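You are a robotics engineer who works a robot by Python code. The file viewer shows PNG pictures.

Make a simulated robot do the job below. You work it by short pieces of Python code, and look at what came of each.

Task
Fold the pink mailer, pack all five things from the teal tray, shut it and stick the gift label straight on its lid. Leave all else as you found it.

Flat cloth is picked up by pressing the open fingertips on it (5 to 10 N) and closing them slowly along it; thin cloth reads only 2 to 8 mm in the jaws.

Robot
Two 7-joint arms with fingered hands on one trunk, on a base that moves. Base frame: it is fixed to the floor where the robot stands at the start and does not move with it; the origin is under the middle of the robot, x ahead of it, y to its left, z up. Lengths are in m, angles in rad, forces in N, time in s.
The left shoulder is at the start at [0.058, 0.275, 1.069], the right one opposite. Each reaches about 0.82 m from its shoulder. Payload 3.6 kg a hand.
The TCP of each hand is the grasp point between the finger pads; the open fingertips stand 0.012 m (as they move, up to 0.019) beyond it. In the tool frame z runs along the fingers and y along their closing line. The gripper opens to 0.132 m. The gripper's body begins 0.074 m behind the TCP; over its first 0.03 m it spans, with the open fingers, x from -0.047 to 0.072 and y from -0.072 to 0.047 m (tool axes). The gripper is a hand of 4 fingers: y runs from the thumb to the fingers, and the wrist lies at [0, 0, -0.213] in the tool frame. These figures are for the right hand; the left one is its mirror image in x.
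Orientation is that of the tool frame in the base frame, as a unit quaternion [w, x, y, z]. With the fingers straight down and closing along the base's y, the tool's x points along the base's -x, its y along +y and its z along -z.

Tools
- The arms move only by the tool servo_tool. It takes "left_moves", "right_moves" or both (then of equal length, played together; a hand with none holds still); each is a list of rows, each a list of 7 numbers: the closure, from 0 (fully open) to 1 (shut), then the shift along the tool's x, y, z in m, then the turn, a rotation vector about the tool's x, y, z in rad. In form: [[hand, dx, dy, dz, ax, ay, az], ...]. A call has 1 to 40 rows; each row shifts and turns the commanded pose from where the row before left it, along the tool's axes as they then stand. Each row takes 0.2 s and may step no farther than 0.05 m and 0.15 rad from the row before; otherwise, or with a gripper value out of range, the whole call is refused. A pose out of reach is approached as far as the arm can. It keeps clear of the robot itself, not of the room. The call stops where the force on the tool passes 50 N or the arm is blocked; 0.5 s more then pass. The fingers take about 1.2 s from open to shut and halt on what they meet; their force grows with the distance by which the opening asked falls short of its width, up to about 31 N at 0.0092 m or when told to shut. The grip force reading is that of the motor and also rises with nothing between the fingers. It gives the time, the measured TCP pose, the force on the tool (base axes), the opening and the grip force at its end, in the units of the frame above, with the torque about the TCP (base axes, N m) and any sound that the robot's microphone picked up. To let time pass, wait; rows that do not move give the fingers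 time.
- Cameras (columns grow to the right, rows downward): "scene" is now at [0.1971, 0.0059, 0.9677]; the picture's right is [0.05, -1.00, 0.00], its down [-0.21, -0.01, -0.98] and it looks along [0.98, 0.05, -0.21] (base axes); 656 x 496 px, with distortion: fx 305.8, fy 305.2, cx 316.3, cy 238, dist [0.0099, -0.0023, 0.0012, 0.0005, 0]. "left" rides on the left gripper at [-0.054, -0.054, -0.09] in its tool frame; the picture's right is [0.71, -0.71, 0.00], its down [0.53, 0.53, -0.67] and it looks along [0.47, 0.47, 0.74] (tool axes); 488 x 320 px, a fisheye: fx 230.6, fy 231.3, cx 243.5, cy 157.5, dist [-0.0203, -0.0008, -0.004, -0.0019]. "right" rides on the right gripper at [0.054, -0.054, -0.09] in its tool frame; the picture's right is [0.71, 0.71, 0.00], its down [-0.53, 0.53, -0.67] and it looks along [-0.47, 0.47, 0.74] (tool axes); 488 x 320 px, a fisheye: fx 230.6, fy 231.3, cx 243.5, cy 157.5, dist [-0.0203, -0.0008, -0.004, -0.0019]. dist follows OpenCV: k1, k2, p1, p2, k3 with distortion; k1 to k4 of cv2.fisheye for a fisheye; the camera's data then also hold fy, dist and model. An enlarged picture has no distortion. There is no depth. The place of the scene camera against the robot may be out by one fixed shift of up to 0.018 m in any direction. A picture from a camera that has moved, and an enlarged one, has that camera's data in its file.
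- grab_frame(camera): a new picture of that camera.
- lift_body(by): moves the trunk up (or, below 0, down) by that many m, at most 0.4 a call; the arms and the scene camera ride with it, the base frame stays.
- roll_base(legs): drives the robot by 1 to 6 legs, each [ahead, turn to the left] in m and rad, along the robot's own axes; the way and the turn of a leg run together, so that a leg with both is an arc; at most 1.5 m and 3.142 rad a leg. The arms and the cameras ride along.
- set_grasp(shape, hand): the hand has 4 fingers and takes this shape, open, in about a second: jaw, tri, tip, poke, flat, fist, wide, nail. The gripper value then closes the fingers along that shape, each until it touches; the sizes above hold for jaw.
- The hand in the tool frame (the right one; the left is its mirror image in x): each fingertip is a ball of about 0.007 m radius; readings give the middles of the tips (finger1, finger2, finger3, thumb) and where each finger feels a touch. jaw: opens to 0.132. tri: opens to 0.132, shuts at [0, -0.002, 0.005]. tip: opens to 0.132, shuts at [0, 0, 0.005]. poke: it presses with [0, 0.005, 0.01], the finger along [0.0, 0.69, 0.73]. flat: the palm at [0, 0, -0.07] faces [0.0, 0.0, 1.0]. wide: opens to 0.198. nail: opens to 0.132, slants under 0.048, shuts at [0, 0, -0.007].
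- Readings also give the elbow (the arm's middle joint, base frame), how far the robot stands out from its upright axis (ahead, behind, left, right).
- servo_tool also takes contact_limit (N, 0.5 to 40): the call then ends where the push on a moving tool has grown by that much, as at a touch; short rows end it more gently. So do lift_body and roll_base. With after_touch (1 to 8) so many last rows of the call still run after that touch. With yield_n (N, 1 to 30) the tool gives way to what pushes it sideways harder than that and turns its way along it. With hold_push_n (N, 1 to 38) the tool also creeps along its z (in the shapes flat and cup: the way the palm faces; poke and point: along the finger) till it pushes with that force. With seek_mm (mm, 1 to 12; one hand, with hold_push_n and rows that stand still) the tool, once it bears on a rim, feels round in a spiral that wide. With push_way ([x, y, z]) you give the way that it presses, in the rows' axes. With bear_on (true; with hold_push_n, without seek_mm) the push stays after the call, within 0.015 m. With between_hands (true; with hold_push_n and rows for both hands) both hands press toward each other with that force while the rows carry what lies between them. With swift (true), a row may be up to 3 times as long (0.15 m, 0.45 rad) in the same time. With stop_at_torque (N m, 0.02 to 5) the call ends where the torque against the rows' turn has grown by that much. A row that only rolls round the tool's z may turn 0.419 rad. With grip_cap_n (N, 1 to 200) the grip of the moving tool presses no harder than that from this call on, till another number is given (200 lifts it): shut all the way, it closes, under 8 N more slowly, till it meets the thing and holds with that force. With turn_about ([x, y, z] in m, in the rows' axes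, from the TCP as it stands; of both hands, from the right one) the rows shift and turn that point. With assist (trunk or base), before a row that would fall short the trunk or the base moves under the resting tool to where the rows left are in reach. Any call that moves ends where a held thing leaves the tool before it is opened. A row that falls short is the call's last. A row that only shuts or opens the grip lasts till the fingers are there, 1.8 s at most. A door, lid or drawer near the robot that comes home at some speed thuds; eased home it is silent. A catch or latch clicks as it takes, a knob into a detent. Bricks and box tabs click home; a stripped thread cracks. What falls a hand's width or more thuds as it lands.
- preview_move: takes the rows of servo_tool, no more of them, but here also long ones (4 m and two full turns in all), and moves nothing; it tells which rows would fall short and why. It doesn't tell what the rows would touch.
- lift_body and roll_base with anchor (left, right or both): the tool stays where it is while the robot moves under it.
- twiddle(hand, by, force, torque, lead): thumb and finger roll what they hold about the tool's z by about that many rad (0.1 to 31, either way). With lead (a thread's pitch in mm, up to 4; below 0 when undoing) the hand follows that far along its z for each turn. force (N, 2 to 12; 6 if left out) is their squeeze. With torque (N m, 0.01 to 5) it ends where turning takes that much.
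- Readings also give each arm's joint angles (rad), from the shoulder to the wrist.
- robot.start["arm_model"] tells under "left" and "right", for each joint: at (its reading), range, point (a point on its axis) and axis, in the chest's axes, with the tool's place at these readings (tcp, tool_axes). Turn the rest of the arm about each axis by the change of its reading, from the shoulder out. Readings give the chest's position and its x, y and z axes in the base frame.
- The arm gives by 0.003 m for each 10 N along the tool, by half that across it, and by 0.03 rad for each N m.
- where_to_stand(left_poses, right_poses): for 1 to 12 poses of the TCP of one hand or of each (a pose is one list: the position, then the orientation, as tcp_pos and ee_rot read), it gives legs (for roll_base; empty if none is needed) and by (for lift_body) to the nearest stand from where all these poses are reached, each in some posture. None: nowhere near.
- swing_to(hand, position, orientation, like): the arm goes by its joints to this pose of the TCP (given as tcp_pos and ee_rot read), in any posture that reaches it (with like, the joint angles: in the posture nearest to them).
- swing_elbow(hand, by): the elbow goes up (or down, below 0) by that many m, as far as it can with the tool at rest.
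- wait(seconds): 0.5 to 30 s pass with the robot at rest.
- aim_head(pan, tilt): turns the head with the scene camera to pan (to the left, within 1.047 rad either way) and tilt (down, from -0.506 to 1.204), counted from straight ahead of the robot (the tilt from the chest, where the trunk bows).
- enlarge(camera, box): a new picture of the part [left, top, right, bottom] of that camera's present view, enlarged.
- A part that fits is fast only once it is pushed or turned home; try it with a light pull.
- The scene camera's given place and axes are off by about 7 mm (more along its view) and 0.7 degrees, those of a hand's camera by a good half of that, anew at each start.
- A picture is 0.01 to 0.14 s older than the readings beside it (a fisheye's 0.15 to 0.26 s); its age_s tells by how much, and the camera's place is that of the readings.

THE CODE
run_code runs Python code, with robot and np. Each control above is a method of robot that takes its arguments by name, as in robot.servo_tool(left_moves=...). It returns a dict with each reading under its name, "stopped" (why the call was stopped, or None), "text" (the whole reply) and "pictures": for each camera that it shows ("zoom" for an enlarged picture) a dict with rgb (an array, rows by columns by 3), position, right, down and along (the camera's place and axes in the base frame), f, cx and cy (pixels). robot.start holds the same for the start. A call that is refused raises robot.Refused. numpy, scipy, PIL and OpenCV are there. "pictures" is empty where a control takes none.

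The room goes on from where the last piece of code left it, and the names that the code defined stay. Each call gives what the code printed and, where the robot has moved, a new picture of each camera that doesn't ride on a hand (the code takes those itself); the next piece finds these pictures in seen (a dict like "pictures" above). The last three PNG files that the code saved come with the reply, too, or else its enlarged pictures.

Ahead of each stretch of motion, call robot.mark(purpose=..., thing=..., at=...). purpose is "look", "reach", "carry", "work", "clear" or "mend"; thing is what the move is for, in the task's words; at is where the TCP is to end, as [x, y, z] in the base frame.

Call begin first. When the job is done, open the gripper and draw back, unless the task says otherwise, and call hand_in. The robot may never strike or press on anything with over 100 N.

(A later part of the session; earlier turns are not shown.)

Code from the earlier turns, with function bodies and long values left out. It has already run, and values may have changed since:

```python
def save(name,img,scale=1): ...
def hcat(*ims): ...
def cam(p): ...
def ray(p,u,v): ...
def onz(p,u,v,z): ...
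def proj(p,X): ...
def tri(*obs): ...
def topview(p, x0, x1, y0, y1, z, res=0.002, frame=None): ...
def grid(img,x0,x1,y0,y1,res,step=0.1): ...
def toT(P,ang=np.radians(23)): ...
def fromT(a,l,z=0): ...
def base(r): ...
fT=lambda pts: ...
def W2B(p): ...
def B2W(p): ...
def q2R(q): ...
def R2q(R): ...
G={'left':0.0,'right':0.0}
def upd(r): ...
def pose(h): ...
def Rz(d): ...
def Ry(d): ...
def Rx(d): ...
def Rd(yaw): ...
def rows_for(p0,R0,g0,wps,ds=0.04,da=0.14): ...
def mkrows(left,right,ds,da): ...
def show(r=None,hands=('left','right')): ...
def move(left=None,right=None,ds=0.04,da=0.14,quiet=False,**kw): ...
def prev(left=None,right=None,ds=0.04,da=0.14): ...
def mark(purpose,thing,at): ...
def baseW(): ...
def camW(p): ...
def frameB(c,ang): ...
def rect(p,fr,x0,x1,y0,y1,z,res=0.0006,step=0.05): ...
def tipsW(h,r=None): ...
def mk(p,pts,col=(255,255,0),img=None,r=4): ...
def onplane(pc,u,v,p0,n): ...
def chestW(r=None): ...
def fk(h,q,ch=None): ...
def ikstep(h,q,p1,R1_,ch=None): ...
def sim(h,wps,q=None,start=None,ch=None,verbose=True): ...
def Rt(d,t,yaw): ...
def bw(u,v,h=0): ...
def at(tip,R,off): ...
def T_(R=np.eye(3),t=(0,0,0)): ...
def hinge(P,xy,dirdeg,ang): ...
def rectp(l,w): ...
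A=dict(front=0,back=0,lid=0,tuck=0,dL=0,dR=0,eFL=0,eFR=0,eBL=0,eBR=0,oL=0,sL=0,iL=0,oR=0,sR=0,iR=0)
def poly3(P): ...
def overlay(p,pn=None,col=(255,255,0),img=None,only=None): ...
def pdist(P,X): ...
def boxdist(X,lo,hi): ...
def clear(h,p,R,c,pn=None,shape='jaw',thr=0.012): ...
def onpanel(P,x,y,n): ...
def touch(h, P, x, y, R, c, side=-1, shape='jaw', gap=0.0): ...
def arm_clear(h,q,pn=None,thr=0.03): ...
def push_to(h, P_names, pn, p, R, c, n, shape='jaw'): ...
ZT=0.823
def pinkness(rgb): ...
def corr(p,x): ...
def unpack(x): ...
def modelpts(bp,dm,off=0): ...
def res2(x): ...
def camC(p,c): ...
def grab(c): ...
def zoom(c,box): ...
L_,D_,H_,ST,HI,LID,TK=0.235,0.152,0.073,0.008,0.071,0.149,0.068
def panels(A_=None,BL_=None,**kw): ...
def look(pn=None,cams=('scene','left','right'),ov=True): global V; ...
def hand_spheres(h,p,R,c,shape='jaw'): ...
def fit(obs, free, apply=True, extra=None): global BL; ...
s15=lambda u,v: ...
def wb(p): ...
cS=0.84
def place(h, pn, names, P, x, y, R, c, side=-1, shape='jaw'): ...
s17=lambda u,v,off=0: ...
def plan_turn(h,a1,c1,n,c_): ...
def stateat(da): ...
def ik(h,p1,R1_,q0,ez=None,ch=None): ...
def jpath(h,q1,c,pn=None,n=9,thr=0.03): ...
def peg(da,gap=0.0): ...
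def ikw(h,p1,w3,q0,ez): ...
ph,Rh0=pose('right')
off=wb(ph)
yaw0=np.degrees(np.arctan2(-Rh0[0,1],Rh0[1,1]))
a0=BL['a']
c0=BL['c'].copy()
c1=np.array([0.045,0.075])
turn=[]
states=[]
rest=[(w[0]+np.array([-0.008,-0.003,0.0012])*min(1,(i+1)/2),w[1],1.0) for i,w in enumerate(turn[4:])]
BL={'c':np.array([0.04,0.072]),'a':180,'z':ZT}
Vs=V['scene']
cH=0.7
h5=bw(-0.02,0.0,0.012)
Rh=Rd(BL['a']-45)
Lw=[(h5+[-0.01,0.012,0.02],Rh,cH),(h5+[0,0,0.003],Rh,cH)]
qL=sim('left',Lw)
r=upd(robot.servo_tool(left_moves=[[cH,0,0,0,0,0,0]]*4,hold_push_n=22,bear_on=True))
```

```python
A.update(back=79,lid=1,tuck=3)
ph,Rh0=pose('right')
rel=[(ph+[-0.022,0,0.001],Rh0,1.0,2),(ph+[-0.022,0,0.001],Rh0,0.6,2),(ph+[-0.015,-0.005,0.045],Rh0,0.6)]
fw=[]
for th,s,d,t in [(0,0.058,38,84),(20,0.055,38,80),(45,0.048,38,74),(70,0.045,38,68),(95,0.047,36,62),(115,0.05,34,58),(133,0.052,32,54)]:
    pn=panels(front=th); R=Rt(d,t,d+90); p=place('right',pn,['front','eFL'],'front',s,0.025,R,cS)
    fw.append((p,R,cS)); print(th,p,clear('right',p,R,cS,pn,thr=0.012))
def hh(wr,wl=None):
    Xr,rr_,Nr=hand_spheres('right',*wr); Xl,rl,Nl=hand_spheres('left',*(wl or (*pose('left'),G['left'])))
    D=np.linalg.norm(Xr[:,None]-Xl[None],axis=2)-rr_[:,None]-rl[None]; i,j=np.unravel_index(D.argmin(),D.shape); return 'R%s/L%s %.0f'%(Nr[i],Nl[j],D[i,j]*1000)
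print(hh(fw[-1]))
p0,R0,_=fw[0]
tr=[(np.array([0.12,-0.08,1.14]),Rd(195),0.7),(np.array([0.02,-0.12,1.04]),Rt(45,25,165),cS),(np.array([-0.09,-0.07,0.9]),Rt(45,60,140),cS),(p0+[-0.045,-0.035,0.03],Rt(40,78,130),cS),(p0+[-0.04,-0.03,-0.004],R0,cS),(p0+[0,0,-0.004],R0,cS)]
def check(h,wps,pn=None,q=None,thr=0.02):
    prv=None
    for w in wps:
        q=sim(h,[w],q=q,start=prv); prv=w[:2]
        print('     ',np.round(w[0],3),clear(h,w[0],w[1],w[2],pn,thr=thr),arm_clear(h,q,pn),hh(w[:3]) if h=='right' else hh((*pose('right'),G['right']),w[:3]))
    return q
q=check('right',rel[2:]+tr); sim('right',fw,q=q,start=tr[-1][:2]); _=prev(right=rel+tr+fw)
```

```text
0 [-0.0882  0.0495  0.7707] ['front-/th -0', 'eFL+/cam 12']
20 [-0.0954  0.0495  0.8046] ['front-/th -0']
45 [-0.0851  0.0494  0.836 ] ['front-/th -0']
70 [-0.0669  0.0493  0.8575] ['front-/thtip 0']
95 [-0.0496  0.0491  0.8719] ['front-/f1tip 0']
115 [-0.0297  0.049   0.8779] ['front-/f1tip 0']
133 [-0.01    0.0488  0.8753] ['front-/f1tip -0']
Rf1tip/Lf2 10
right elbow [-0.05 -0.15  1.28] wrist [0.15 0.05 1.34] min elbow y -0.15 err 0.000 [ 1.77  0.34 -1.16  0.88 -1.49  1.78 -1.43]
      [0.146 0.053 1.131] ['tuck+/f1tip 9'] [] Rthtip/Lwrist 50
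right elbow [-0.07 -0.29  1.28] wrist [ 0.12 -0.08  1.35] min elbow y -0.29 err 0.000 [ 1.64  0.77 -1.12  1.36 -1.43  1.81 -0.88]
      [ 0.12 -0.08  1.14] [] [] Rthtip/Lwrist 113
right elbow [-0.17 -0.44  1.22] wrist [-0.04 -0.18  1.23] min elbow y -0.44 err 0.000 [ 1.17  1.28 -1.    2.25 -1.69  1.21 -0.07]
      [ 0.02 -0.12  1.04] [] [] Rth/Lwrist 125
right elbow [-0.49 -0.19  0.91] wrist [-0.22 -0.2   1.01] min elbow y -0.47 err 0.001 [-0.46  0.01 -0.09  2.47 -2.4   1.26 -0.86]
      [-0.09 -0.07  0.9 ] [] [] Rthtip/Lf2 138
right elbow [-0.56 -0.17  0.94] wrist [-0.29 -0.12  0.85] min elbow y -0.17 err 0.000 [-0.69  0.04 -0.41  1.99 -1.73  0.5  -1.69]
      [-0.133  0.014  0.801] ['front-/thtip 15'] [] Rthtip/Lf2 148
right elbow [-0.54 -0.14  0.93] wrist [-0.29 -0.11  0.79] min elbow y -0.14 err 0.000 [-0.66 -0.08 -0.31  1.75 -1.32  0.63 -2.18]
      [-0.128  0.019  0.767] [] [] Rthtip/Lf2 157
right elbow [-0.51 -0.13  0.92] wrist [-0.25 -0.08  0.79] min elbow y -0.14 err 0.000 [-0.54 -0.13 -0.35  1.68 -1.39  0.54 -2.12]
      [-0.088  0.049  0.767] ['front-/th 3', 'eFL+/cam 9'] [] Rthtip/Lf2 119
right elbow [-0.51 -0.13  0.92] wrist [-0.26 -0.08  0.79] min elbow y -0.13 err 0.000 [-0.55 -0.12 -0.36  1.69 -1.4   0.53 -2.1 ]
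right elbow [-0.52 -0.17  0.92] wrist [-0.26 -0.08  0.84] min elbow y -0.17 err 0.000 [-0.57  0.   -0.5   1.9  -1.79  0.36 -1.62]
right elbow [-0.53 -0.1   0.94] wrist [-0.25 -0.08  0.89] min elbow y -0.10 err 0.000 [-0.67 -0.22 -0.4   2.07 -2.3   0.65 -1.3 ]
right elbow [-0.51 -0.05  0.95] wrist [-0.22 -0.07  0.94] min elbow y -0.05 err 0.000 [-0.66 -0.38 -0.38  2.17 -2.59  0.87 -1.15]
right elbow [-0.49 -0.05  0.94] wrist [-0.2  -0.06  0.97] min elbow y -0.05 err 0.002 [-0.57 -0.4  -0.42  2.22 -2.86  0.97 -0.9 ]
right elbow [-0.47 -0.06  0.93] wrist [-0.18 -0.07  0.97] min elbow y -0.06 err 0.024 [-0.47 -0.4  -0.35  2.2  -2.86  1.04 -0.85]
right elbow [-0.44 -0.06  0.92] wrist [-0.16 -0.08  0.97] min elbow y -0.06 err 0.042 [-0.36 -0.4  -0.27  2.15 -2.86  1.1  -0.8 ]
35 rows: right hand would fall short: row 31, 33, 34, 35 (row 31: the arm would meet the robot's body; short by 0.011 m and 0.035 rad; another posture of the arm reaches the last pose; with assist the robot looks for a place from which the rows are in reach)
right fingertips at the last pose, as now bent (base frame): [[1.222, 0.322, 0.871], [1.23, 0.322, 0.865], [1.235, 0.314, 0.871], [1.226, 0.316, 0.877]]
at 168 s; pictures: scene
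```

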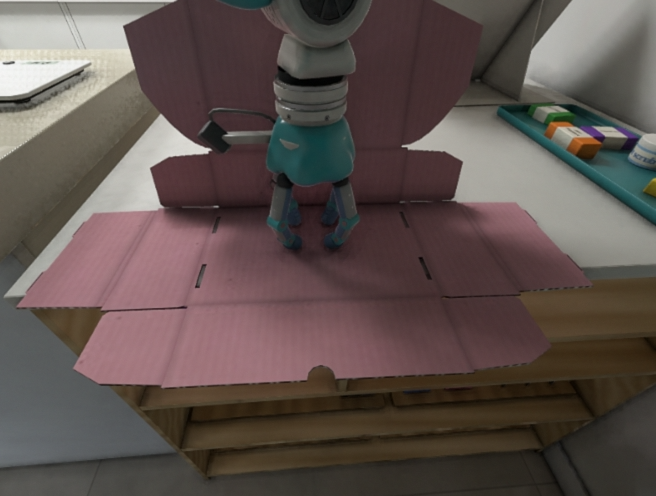

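```python
fw=[]
for th,s,d,t in [(0,0.058,52,84),(20,0.055,52,80),(45,0.048,50,74),(70,0.045,48,68),(95,0.047,46,62),(115,0.05,44,58),(133,0.052,42,54)]:
    pn=panels(front=th); R=Rt(d,t,d+20); p=place('right',pn,['front','eFL'],'front',s,0.02,R,cS)
    fw.append((p,R,cS)); print(th,p,clear('right',p,R,cS,pn,thr=0.012))
print(hh(fw[-1]))
p0,R0,_=fw[0]
tr=[(np.array([0.11,-0.06,1.13]),Rt(90,12,190),0.7),(np.array([0.0,-0.06,1.0]),Rt(85,45,135),cS),(np.array([-0.11,-0.02,0.88]),Rt(72,68,95),cS),(p0+[-0.055,-0.025,0.03],Rt(62,80,80),cS),(p0+[-0.04,-0.025,-0.004],R0,cS),(p0+[0,0,-0.004],R0,cS)]
q=check('right',rel[2:]+tr); sim('right',fw,q=q,start=tr[-1][:2]); _=prev(right=rel+tr+fw)
```

```text
0 [-0.0881  0.0545  0.7812] ['front-/f3 -0']
20 [-0.0933  0.0545  0.8102] ['front-/th -0']
45 [-0.0895  0.0545  0.8315] ['front-/th 0']
70 [-0.0753  0.0543  0.8544] ['front-/th 0']
95 [-0.0521  0.0542  0.8721] ['front-/thtip 0']
115 [-0.0305  0.054   0.8784] ['front-/thtip -0']
133 [-0.0097  0.0538  0.875 ] ['front-/f1tip -0']
Rth/Lf2 7
right elbow [-0.05 -0.15  1.28] wrist [0.15 0.05 1.34] min elbow y -0.15 err 0.000 [ 1.77  0.34 -1.16  0.88 -1.49  1.78 -1.43]
      [0.146 0.053 1.131] ['tuck+/f1tip 9'] [] Rthtip/Lwrist 50
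right elbow [-0.07 -0.32  1.26] wrist [ 0.11 -0.1   1.34] min elbow y -0.32 err 0.000 [ 1.54  0.83 -1.03  1.46 -1.36  1.67 -0.76]
      [ 0.11 -0.06  1.13] [] [] Rthtip/Lwrist 92
right elbow [-0.18 -0.44  1.15] wrist [-0.01 -0.21  1.15] min elbow y -0.44 err 0.000 [ 0.89  1.19 -0.92  2.1  -1.35  0.89  0.11]
      [ 0.   -0.06  1.  ] [] [] Rthtip/Lwrist 82
right elbow [-0.3  -0.45  1.04] wrist [-0.17 -0.21  0.96] min elbow y -0.46 err 0.000 [ 0.24  1.08 -1.02  2.26 -1.93  0.21  0.63]
      [-0.11 -0.02  0.88] [] [] Rthtip/Lf2 118
right elbow [-0.34 -0.4   0.97] wrist [-0.24 -0.16  0.85] min elbow y -0.44 err 0.000 [ 0.08  0.81 -1.2   2.   -2.09 -0.19  0.58]
      [-0.143  0.029  0.811] ['front+/th 10'] [] Rth/Lf2 145
right elbow [-0.36 -0.37  0.94] wrist [-0.26 -0.14  0.8 ] min elbow y -0.38 err 0.000 [ 0.02  0.69 -1.2   1.8  -2.14 -0.4   0.55]
      [-0.128  0.029  0.777] [] [] Rthtip/Lf2 148
right elbow [-0.34 -0.34  0.93] wrist [-0.22 -0.11  0.8 ] min elbow y -0.36 err 0.000 [ 0.09  0.59 -1.16  1.73 -2.1  -0.33  0.55]
      [-0.088  0.054  0.777] ['front-/f3 2', 'eFL-/body 17'] [] Rth/Lf2 109
right elbow [-0.34 -0.34  0.93] wrist [-0.22 -0.11  0.8 ] min elbow y -0.34 err 0.000 [ 0.08  0.59 -1.15  1.75 -2.1  -0.31  0.53]
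right elbow [-0.41 -0.32  0.91] wrist [-0.22 -0.11  0.85] min elbow y -0.32 err 0.000 [-0.16  0.49 -0.84  1.92 -1.99  0.07  0.26]
right elbow [-0.48 -0.24  0.9 ] wrist [-0.22 -0.1   0.89] min elbow y -0.24 err 0.000 [-0.38  0.21 -0.56  2.06 -2.3   0.51  0.32]
right elbow [-0.48 -0.19  0.9 ] wrist [-0.21 -0.09  0.93] min elbow y -0.19 err 0.000 [-0.4   0.05 -0.49  2.17 -2.56  0.78  0.47]
right elbow [-0.45 -0.15  0.9 ] wrist [-0.18 -0.08  0.97] min elbow y -0.15 err 0.000 [-0.33 -0.07 -0.46  2.22 -2.75  1.01  0.59]
right elbow [-0.43 -0.13  0.9 ] wrist [-0.16 -0.07  0.99] min elbow y -0.13 err 0.000 [-0.26 -0.16 -0.42  2.2  -2.86  1.14  0.63]
right elbow [-0.38 -0.14  0.89] wrist [-0.14 -0.04  1.02] min elbow y -0.14 err 0.032 [-0.09 -0.13 -0.5   2.16 -2.86  1.11  0.66]
39 rows: every row is in reach
right fingertips at the last pose, as now bent (base frame): [[1.229, 0.318, 0.865], [1.237, 0.312, 0.868], [1.231, 0.308, 0.876], [1.224, 0.316, 0.873]]
at 168 s; pictures: scene
```

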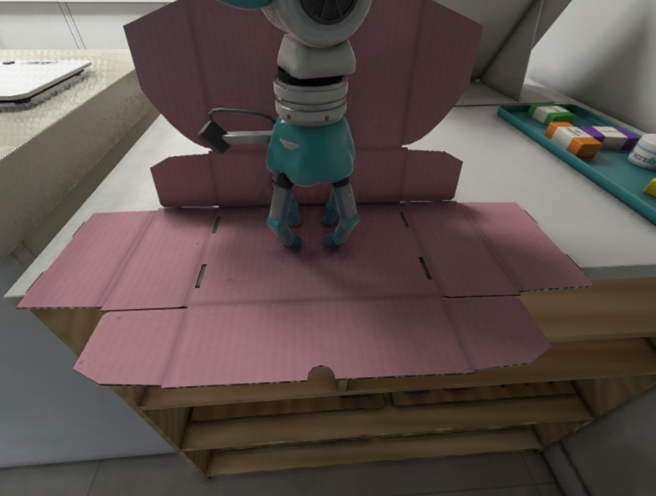

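```python
mark('clear','mailer lid',rel[-1][0])
r=move(right=rel,ds=0.03,grip_cap_n=200,quiet=True)
tr[3]=(tr[3][0]+[-0.01,0,0],tr[3][1],cS)
mark('reach','mailer front wall',tr[-1][0])
r=move(right=tr)
look()
```

```text
t 177.4 stopped: None
right p [-0.0868  0.054   0.7797] z [ 0.61  0.78 -0.1 ] y [-0.76  0.55 -0.34] F [-0.8  0.9 -0.5] gap 0.0211 gf 0.0 elb [-0.33 -0.35  0.93] q [ 0.1   0.61 -1.18  1.74 -2.06 -0.34  0.51]
  > left_touch: [[-0.0263, -0.0014, 0.0122], -, [0.0272, -0.0006, 0.0129], -]
  > right_touch: [-, -, [-0.0428, -0.0053, -0.0187], -]
  > right joints allow a turn about the tool's z of: [2.618, -4.189]
  > stops so far: 1
at 177 s; pictures: scene, a.png, b.png
```

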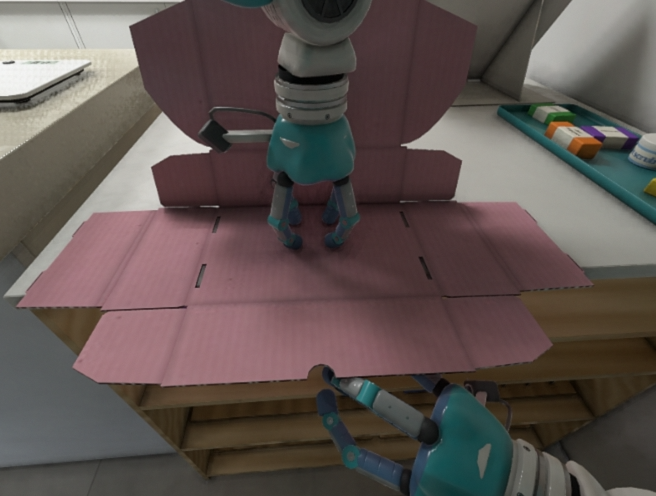

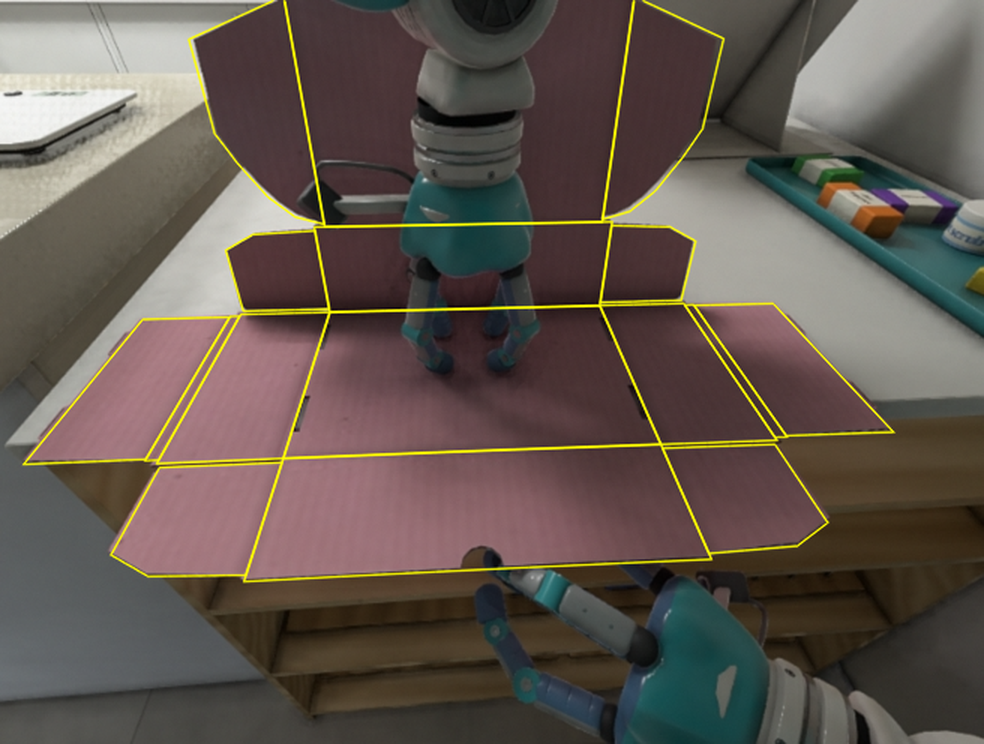

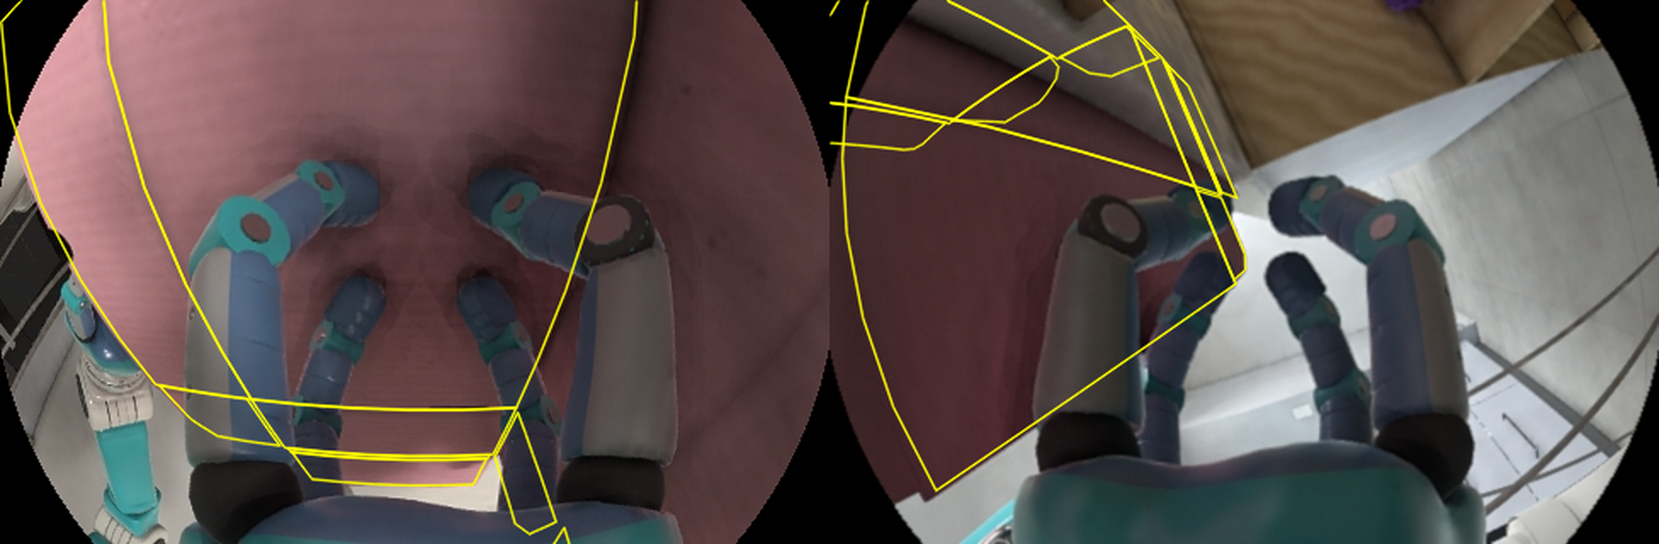

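```python
def fwpose(th,s,d,t):
    pn=panels(front=th); R=Rt(d,t,d+20); return (place('right',pn,['front','eFL'],'front',s,0.025,R,cS),R,cS)
fw=[fwpose(*k) for k in [(20,0.052,52,80),(45,0.046,50,74),(70,0.044,48,68),(95,0.046,48,63),(120,0.048,48,60)]]
end=fwpose(140,0.048,48,58)
prev(right=fw+[end])
mark('work','fold the front wall up, past upright',end[0])
r=move(right=fw,ds=0.014)
if not r['stopped']: r=move(right=[end],ds=0.004,contact_limit=4)
show(r,('left',))
look(panels(front=135),cams=('scene','left'))
```

```text
6 rows: every row is in reach
right fingertips at the last pose, as now bent (base frame): [[1.229, 0.327, 0.856], [1.248, 0.315, 0.865], [1.235, 0.307, 0.883], [1.216, 0.319, 0.875]]
t 180.2 stopped: None
right p [-0.0262  0.0466  0.8775] z [ 0.57  0.65 -0.5 ] y [-0.82  0.5  -0.29] F [-3.9  0.3 -0.2] gap 0.0218 gf 0.0 elb [-0.41 -0.16  0.89] q [-0.2  -0.05 -0.4   2.19 -2.72  1.12  0.64]
  > left_touch: [[-0.0307, -0.0018, 0.0146], [-0.0001, 0.0329, 0.0143], -, [-0.0004, -0.0334, 0.0141]]
  > right_touch: [-, -, -, [0.0049, -0.0156, 0.011]]
  > right joints allow a turn about the tool's z of: [0.175, -4.363]
  > stops so far: 1
t 182.1 stopped: stopped in row 5 (right hand): the force on the tool changed by as much as was asked; the commanded pose now lies on the row's line, as far along as the tool got
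right p [-0.0097  0.049   0.8737] z [ 0.57  0.63 -0.52] y [-0.81  0.51 -0.29] F [-3.6 -1.2 -0.1] gap 0.0225 gf 0.0 elb [-0.39 -0.16  0.89] q [-0.15 -0.08 -0.38  2.15 -2.75  1.14  0.66]
  > left_touch: [[-0.0235, 0.0004, 0.0122], [-0.0006, 0.0251, 0.0128], [0.0261, 0.0003, 0.012], [0.0005, -0.0277, 0.0122]]
  > right_touch: [-, -, -, [0.0036, -0.0206, 0.0126]]
  > right joints allow a turn about the tool's z of: [0.175, -4.538]
  > stops so far: 1
  > stopped in row 5 (right hand): the force on the tool changed by as much as was asked; the commanded pose now lies on the row's line, as far along as the tool got
t 182.1 stopped: stopped in row 5 (right hand): the force on the tool changed by as much as was asked; the commanded pose now lies on the row's line, as far along as the tool got
left p [0.0633 0.0719 0.8347] z [-0. -0. -1.] y [-0.71 -0.7   0.  ] F [-3.4  2.3 20.5] gap 0.0404 gf 0.0 elb [-0.04  0.32  1.15] q [ 1.42  0.2  -1.58  1.17 -1.63  1.23  2.04]
  > left_touch: [[-0.0235, 0.0004, 0.0122], [-0.0006, 0.0251, 0.0128], [0.0261, 0.0003, 0.012], [0.0005, -0.0277, 0.0122]]
  > right_touch: [-, -, -, [0.0036, -0.0206, 0.0126]]
  > right joints allow a turn about the tool's z of: [0.175, -4.538]
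  > stops so far: 1
  > stopped in row 5 (right hand): the force on the tool changed by as much as was asked; the commanded pose now lies on the row's line, as far along as the tool got
at 182 s; pictures: scene, a.png, b.png
```

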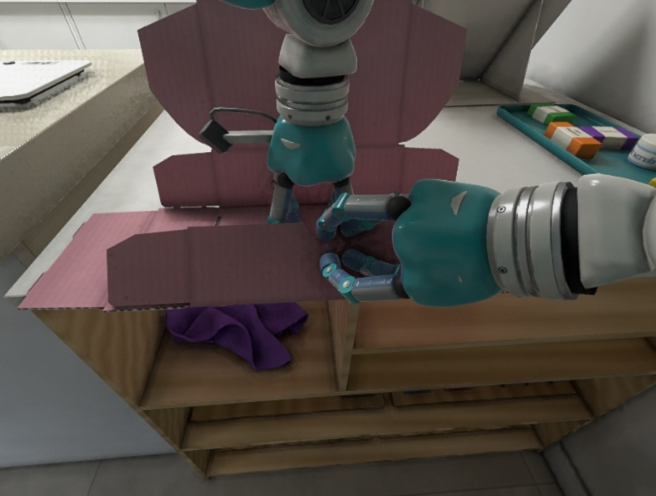

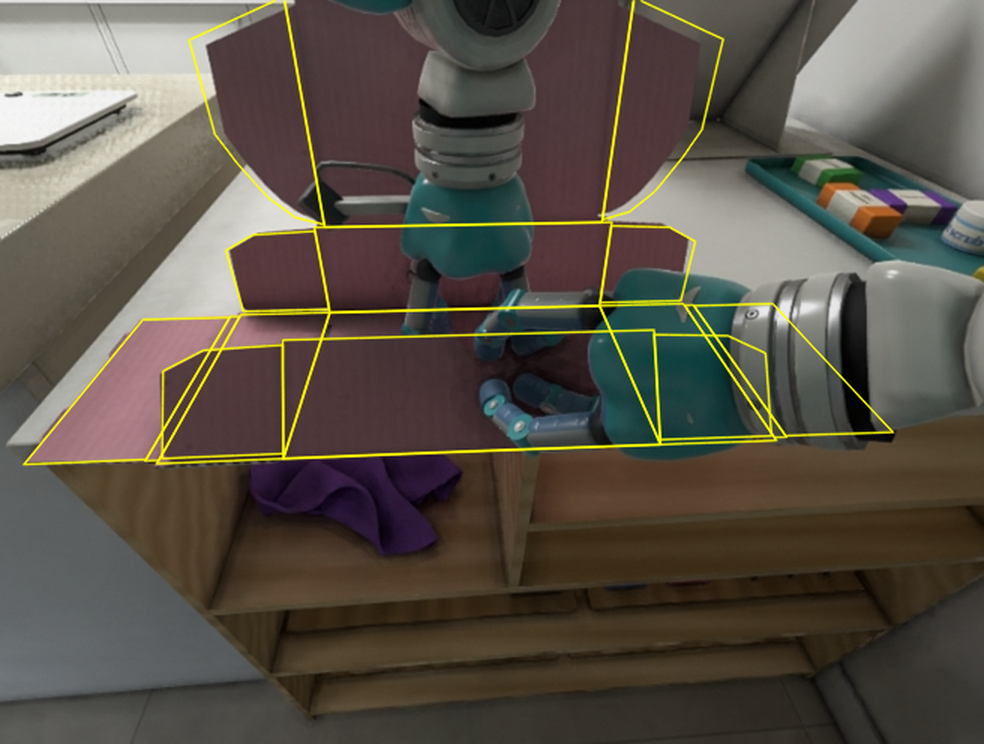

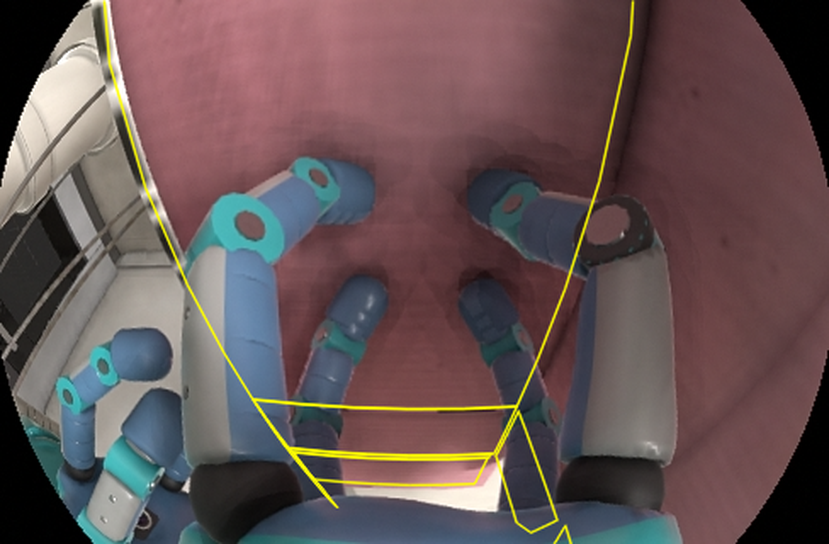

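```python
r=upd(robot.wait(seconds=2))
w=[(np.array([-0.055,0.04,0.872]),Rt(48,62,68),cS),(np.array([-0.09,0.0,0.862]),Rt(50,64,80),cS),(np.array([-0.095,-0.09,0.858]),Rt(50,64,100),cS)]
check('right',w,panels(front=70)); prev(right=w)
mark('reach','right front ear of the mailer',w[-1][0])
r=move(right=w,ds=0.025)
look(panels(front=78),cams=('scene','right'))
```

```text
right elbow [-0.45 -0.18  0.89] wrist [-0.18 -0.1   0.97] min elbow y -0.18 err 0.000 [-0.31  0.   -0.43  2.24 -2.67  1.03  0.59]
      [-0.055  0.04   0.872] ['front+/f3 -8', 'eFL-/cam -6'] [] Rthtip/Lf2 51
right elbow [-0.48 -0.25  0.91] wrist [-0.21 -0.15  0.96] min elbow y -0.25 err 0.000 [-0.39  0.24 -0.41  2.3  -2.47  0.87  0.39]
      [-0.09   0.     0.862] ['front-/th 8', 'eFL-/th 11'] [] Rthtip/Lf2 94
right elbow [-0.48 -0.36  0.96] wrist [-0.22 -0.24  0.95] min elbow y -0.36 err 0.000 [-0.4   0.64 -0.31  2.29 -2.12  0.64  0.04]
      [-0.095 -0.09   0.858] ['eFL-/th 18'] [] Rthtip/Lf2 150
7 rows: every row is in reach
right fingertips at the last pose, as now bent (base frame): [[1.247, 0.486, 0.844], [1.27, 0.48, 0.842], [1.27, 0.468, 0.864], [1.245, 0.474, 0.866]]
t 186.4 stopped: None
right p [-0.0952 -0.0871  0.8547] z [ 0.58  0.69 -0.44] y [-0.71  0.16 -0.69] F [-0.1 -0.5  0. ] gap 0.0206 gf 0.0 elb [-0.48 -0.36  0.95] q [-0.41  0.62 -0.31  2.29 -2.12  0.65  0.02]
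  > left_touch: [[-0.0257, -0.0002, 0.0122], [-0.0003, 0.0253, 0.0121], [0.0259, -0.0018, 0.0131], [0.0, -0.0281, 0.0119]]
  > right joints allow a turn about the tool's z of: [3.142, -4.014]
  > stops so far: 1
at 186 s; pictures: scene, a.png, b.png
```

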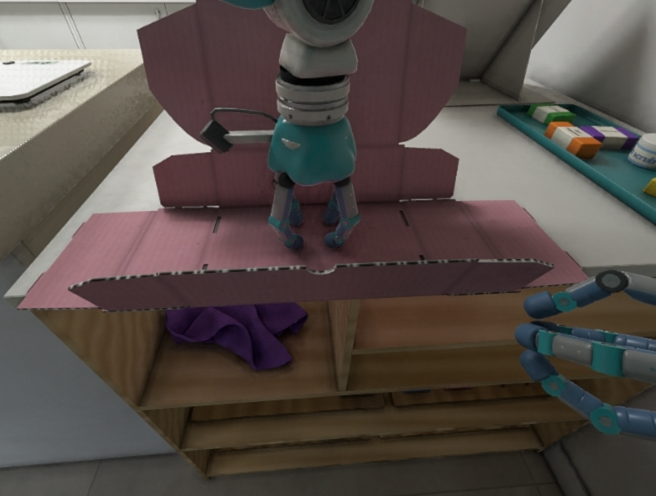

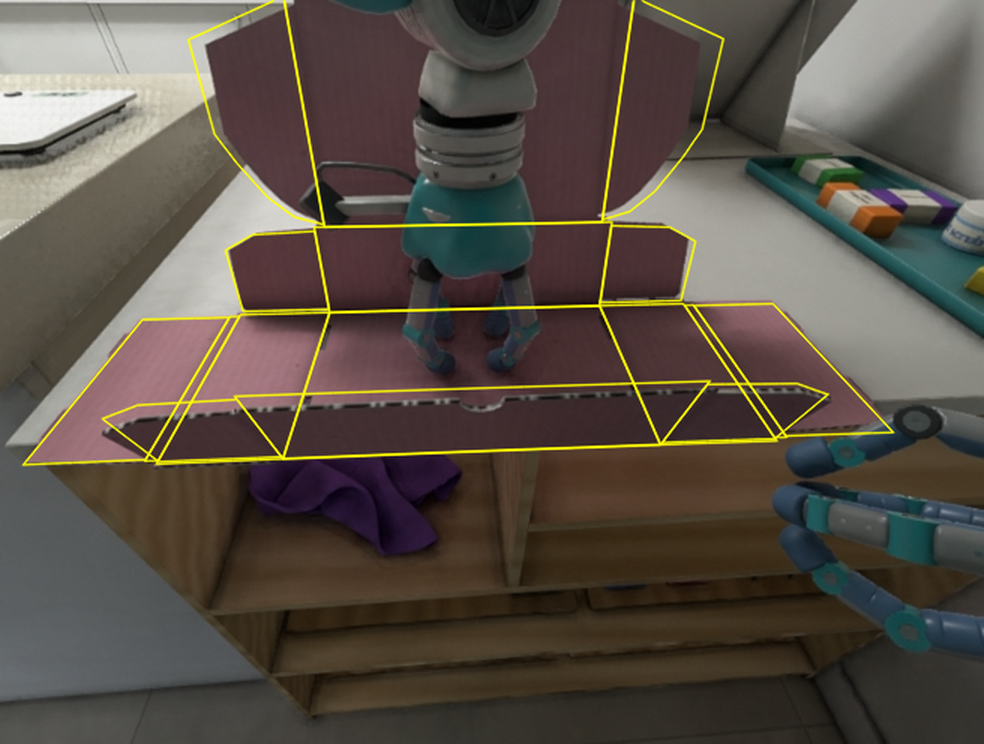

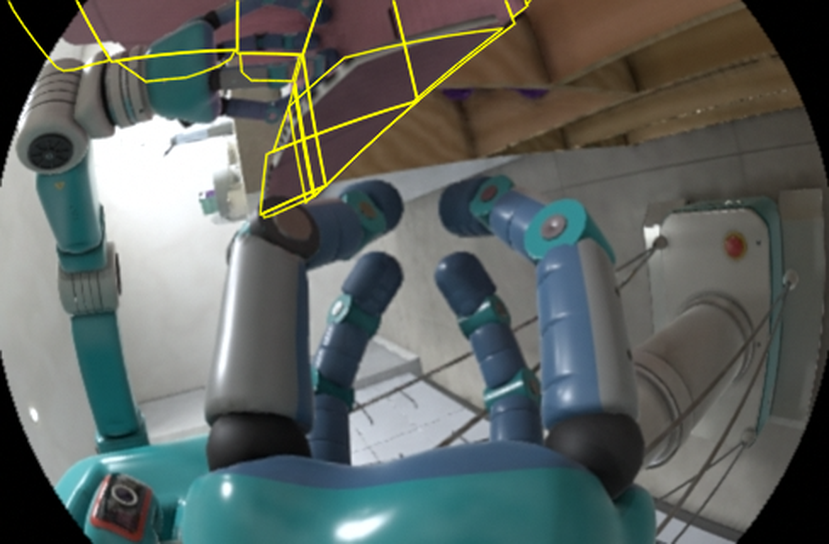

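```python
Vs=V['scene']; A['front']=72;A['back']=73
so=fit([(Vs,'iL',(HI,-0.0725),s15(889,430)),(Vs,'iL',(HI,0.0725),s15(774,301)),(Vs,'iR',(HI,0.0725),s15(25,464)),(Vs,'iR',(HI,-0.0725),s15(137,321)),(Vs,'eFR',(0.072,0.056),s15(103,430)),(Vs,'eFL',(0.072,-0.056),s15(829,399)),(Vs,'eBL',(0.072,0.056),s15(688,238)),(Vs,'eBR',(0.072,-0.056),s15(229,251)),(Vs,'dL',(0.064,0.120),s15(700,42)),(Vs,'dR',(0.064,-0.120),s15(207,44))],['cx','cy','a','back','lid','front'])
def tipon(h,pn,name,x,y,R,c,names=None,side=-1):
    p=touch(h,pn[name],x,y,R,c,side=side)
    return push_to(h,names or [name],pn,p,R,c,pn[name][0][:3,2]*side)
def earF(ph,d,t,fr,hh_=0.034,x=0.05):
    pn=panels(front=fr,eFL=ph); R=Rt(d,t,d+45); p=place('right',pn,['eFL'],'eFL',x,-hh_,R,cS); return (p,R,cS),pn
ef=[]
for k in [(0,45,62,76),(25,50,60,80,0.03),(50,60,58,80,0.027),(75,72,56,78,0.025),(100,84,55,74,0.022),(120,92,55,70,0.02),(140,98,55,68,0.02)]:
    w,pn=earF(*k); ef.append(w); print(k[0],w[0],clear('right',*w,pn,thr=0.012),hh(w))
sim('right',ef); _=prev(right=ef)
```

```text
{'cx': np.float64(47.5), 'cy': np.float64(72.8), 'a': np.float64(180.0), 'back': np.float64(71.3), 'lid': np.float64(0.7), 'front': np.float64(72.4)} res [1.9 2.6 1.2 3.1 2.3 1.3 0.8 2.2 1.2 0.9]
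0 [-0.0654 -0.0946  0.8489] ['eFL-/th -0'] Rf3tip/Lf2 134
25 [-0.0356 -0.1007  0.8522] ['eFL-/thtip 0', 'oL+/f1tip 8', 'sL+/f1 9', 'iL+/f1 11'] Rf3tip/Lf2 123
50 [-0.0101 -0.0944  0.8537] ['eFL-/thtip -0', 'oL+/f1tip 10', 'sL+/f1 11'] Rf3tip/Lf2 108
75 [ 0.008  -0.0785  0.8563] ['eFL-/f3tip -0'] Rf3tip/Lf2 89
100 [ 0.0166 -0.0589  0.8588] ['eFL-/f3tip 0'] Rthtip/Lf2 70
120 [ 0.0164 -0.0401  0.8606] ['eFL-/f3tip 0'] Rthtip/Lf2 49
140 [ 0.0103 -0.0213  0.8603] ['eFL-/f3tip -0'] Rthtip/Lf2 30
right elbow [-0.47 -0.33  0.93] wrist [-0.2  -0.23  0.95] min elbow y -0.34 err 0.000 [-0.36  0.5  -0.26  2.25 -2.25  0.74  0.2 ]
right elbow [-0.42 -0.35  0.93] wrist [-0.15 -0.24  0.96] min elbow y -0.35 err 0.000 [-0.22  0.58 -0.26  2.17 -2.13  0.81  0.19]
right elbow [-0.36 -0.37  0.94] wrist [-0.1  -0.25  0.97] min elbow y -0.37 err 0.000 [-0.03  0.65 -0.3   2.04 -1.92  0.89  0.06]
right elbow [-0.3  -0.38  0.95] wrist [-0.05 -0.25  0.98] min elbow y -0.38 err 0.000 [ 0.15  0.68 -0.37  1.9  -1.75  1.01 -0.1 ]
right elbow [-0.26 -0.37  0.96] wrist [-0.   -0.23  0.98] min elbow y -0.37 err 0.000 [ 0.3   0.65 -0.43  1.76 -1.62  1.15 -0.26]
right elbow [-0.23 -0.35  0.97] wrist [ 0.02 -0.21  0.98] min elbow y -0.35 err 0.000 [ 0.39  0.62 -0.48  1.67 -1.57  1.23 -0.35]
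right elbow [-0.22 -0.34  0.97] wrist [ 0.03 -0.19  0.98] min elbow y -0.34 err 0.000 [ 0.45  0.58 -0.52  1.63 -1.54  1.29 -0.41]
11 rows: every row is in reach
right fingertips at the last pose, as now bent (base frame): [[1.176, 0.376, 0.848], [1.197, 0.388, 0.848], [1.205, 0.377, 0.869], [1.184, 0.363, 0.867]]
at 186 s; pictures: scene
```

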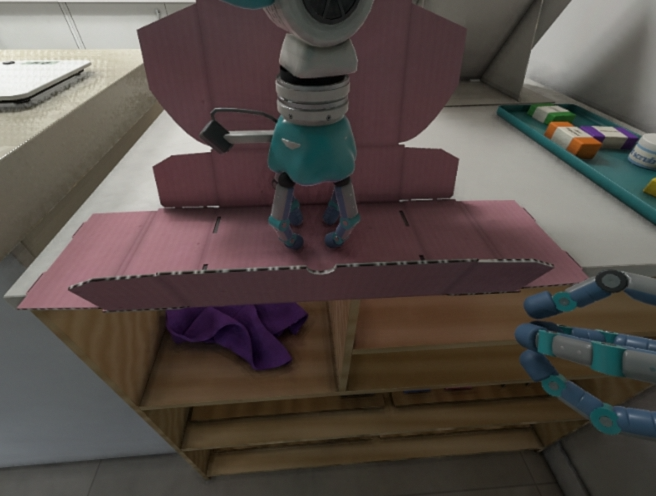

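```python
ef[-1]=earF(140,98,55,64,0.02)[0]; print(ef[-1][0])
mark('work','fold the right front ear in',ef[-1][0])
r=move(right=ef,ds=0.014)
look(panels(front=65,eFL=135))
```

```text
[ 0.0072 -0.0209  0.8627]
t 190.1 stopped: None
right p [ 0.007  -0.0236  0.8616] z [-0.11  0.81 -0.57] y [-0.64 -0.5  -0.58] F [ 1.9 -1.8 -0.5] gap 0.021 gf 0.1 elb [-0.22 -0.34  0.97] q [ 0.44  0.59 -0.52  1.65 -1.54  1.28 -0.4 ]
  > left_touch: [[-0.0267, -0.0015, 0.0135], [0.0001, 0.0267, 0.0129], [0.0269, -0.0042, 0.0133], [0.0, -0.0279, 0.013]]
  > right_touch: [-, -, [-0.0225, 0.0047, 0.0094], -]
  > right joints allow a turn about the tool's z of: [3.316, -2.618]
  > stops so far: 1
at 190 s; pictures: scene, a.png, b.png
```

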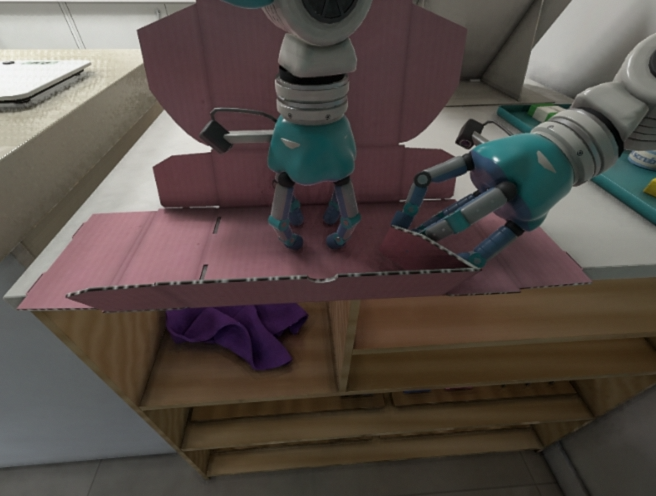

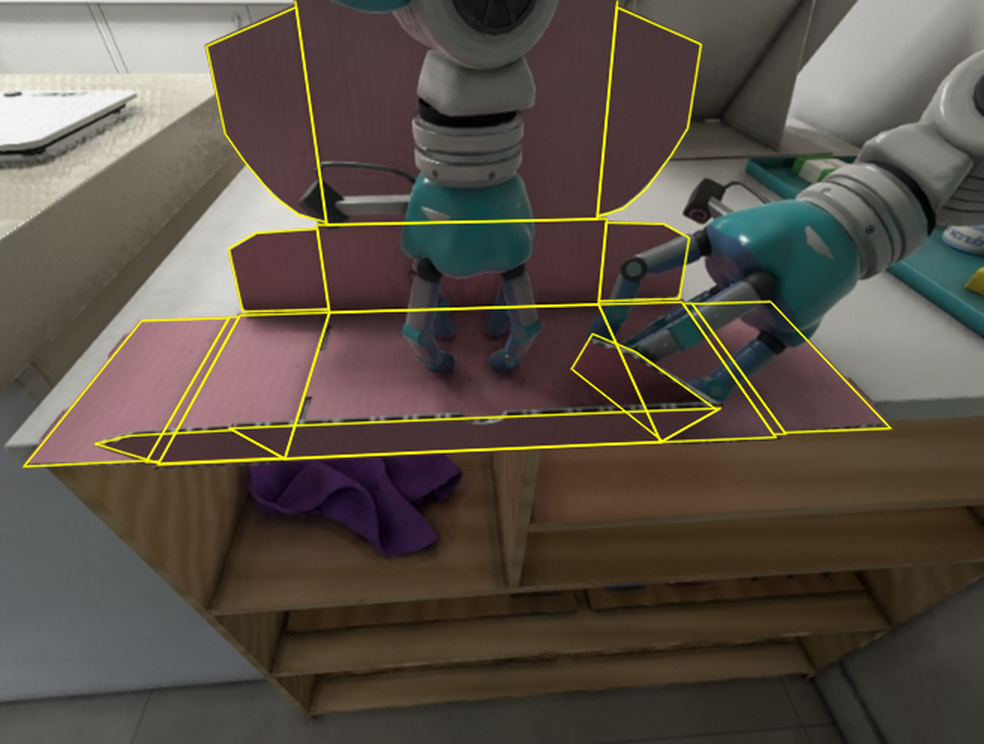

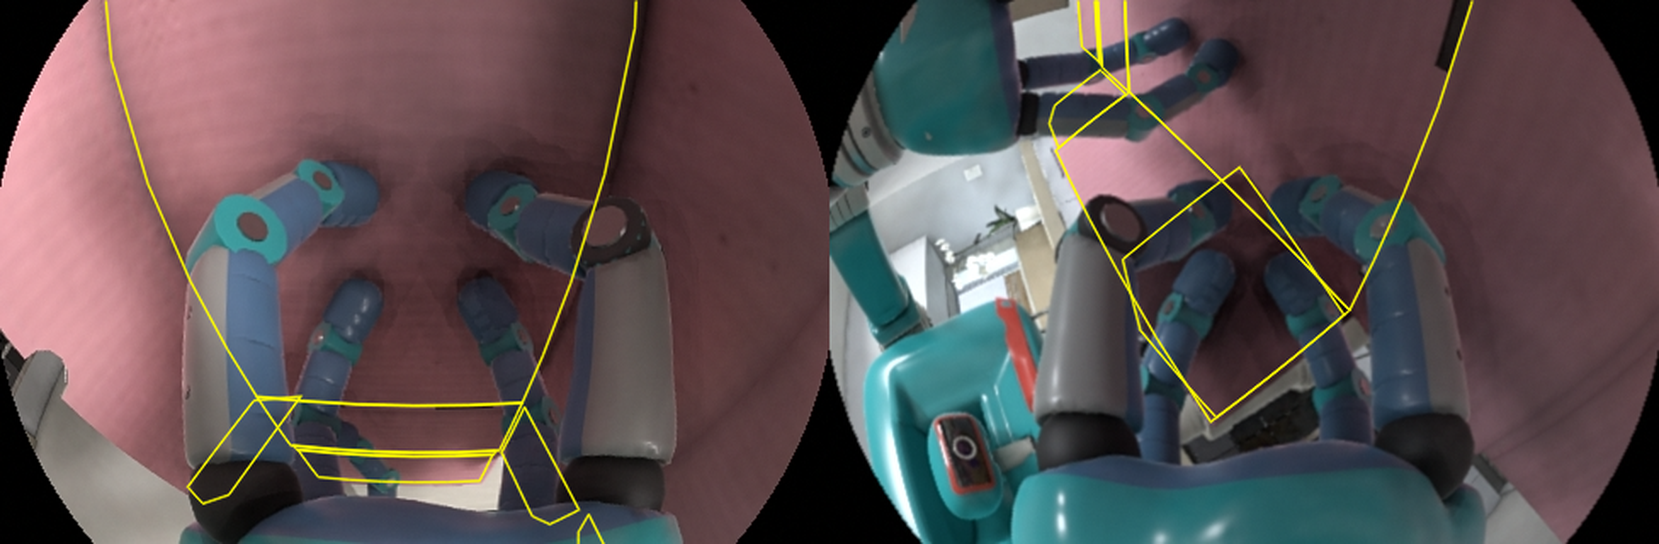

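```python
A.update(front=66,eFL=70)
def earB(ph,d,t,bk,hh_=0.034,x=0.05):
    pn=panels(back=bk,eBL=ph); R=Rt(d,t,d+45); p=place('right',pn,['eBL'],'eBL',x,hh_,R,cS); return (p,R,cS),pn
eb=[]
for k in [(0,88,58,71,0.036,0.048),(25,88,58,74,0.031),(50,86,57,75,0.028),(75,84,56,74,0.025),(100,78,55,72,0.022),(120,74,55,69,0.02),(140,70,55,64,0.02)]:
    w,pn=earB(*k); eb.append(w); print(k[0],w[0],clear('right',*w,pn,thr=0.012),hh(w))
p0,R0,_=eb[0]
tr=[(np.array([0.015,-0.06,0.862]),Rt(92,56,137),cS),(np.array([0.02,-0.12,0.862]),Rt(88,57,133),cS),(np.array([0.10,-0.15,0.862]),R0,cS),(np.array([p0[0]+0.008,-0.14,0.86]),R0,cS),(p0+[0.006,0,0],R0,cS)]
q=check('right',tr); sim('right',eb,q=q,start=tr[-1][:2]); _=prev(right=tr+eb)
```

```text
0 [ 0.1845 -0.0927  0.8401] ['eBL-/f3 -0', 'table/f1tip -1'] Rf3tip/Lf3 124
25 [ 0.1463 -0.1068  0.8487] ['eBL-/f3 -0', 'oL+/f2 7', 'sL+/f2 7', 'iL+/f2 8', 'table/f1tip 8'] Rf3tip/Lf3 120
50 [ 0.1116 -0.0988  0.8552] ['eBL-/f3 -0', 'oL+/f2tip 12'] Rf3tip/Lf3 107
75 [ 0.0901 -0.0815  0.8586] ['eBL-/f3tip -0'] Rf3tip/Lf3 91
100 [ 0.08   -0.0565  0.8603] ['eBL-/f3tip 0'] Rthtip/Lf3 68
120 [ 0.0801 -0.0384  0.8611] ['eFL+/f2 -1', 'eBL-/thtip 0'] Rf3tip/Lf3 50
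140 [ 0.0884 -0.0204  0.8624] ['eFL+/f2 7', 'eBL-/thtip 0'] Rf3tip/Lf3 30
right elbow [-0.24 -0.36  0.97] wrist [ 0.02 -0.24  0.98] min elbow y -0.36 err 0.000 [ 0.37  0.65 -0.45  1.67 -1.51  1.25 -0.4 ]
      [ 0.015 -0.06   0.862] ['eFL+/f3 -9', 'oL+/f1tip 18'] [] Rthtip/Lf2 69
right elbow [-0.26 -0.39  0.98] wrist [ 0.01 -0.3   0.98] min elbow y -0.39 err 0.000 [ 0.3   0.73 -0.35  1.63 -1.42  1.27 -0.49]
      [ 0.02  -0.12   0.862] ['oL+/f2tip 18', 'sL+/f1tip 18', 'iL+/f1tip 19'] [] Rthtip/Lf2 130
right elbow [-0.19 -0.36  1.  ] wrist [ 0.09 -0.33  0.97] min elbow y -0.38 err 0.000 [ 0.54  0.67 -0.36  1.2  -1.36  1.39 -0.68]
      [ 0.1   -0.15   0.862] ['iL+/f1tip 18'] [] Rf3tip/Lf3 159
right elbow [-0.07 -0.26  1.09] wrist [ 0.18 -0.32  0.97] min elbow y -0.34 err 0.002 [ 1.05  0.43 -0.43  0.19 -1.36  1.5  -1.13]
      [ 0.192 -0.14   0.86 ] ['table/f1tip 19'] [] Rf3tip/Lf3 167
right elbow [-0.07 -0.23  1.08] wrist [ 0.18 -0.27  0.95] min elbow y -0.24 err 0.001 [ 1.04  0.34 -0.44  0.19 -1.37  1.42 -1.12]
      [ 0.19  -0.093  0.84 ] ['eBL-/f3 6', 'table/f1tip -1'] [] Rf3tip/Lf3 127
right elbow [-0.07 -0.22  1.09] wrist [ 0.18 -0.27  0.95] min elbow y -0.22 err 0.003 [ 1.1   0.31 -0.43  0.03 -1.36  1.44 -1.21]
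right elbow [-0.07 -0.23  1.09] wrist [ 0.17 -0.29  0.95] min elbow y -0.23 err 0.032 [ 1.08  0.34 -0.41  0.03 -1.38  1.52 -1.24]
right elbow [-0.07 -0.23  1.08] wrist [ 0.17 -0.29  0.94] min elbow y -0.23 err 0.066 [ 1.07  0.34 -0.39  0.03 -1.39  1.54 -1.23]
right elbow [-0.07 -0.22  1.08] wrist [ 0.17 -0.28  0.93] min elbow y -0.22 err 0.091 [ 1.06  0.31 -0.37  0.03 -1.42  1.53 -1.21]
right elbow [-0.07 -0.21  1.07] wrist [ 0.17 -0.25  0.92] min elbow y -0.21 err 0.116 [ 1.06  0.26 -0.33  0.03 -1.45  1.45 -1.15]
right elbow [-0.07 -0.2   1.07] wrist [ 0.17 -0.23  0.92] min elbow y -0.20 err 0.127 [ 1.06  0.23 -0.29  0.03 -1.47  1.38 -1.1 ]
right elbow [-0.07 -0.19  1.07] wrist [ 0.17 -0.21  0.92] min elbow y -0.19 err 0.131 [ 1.07  0.19 -0.25  0.03 -1.5   1.3  -1.05]
19 rows: every row is in reach
right fingertips at the last pose, as now bent (base frame): [[1.105, 0.348, 0.851], [1.129, 0.349, 0.851], [1.13, 0.335, 0.871], [1.106, 0.334, 0.871]]
at 190 s; pictures: scene
```

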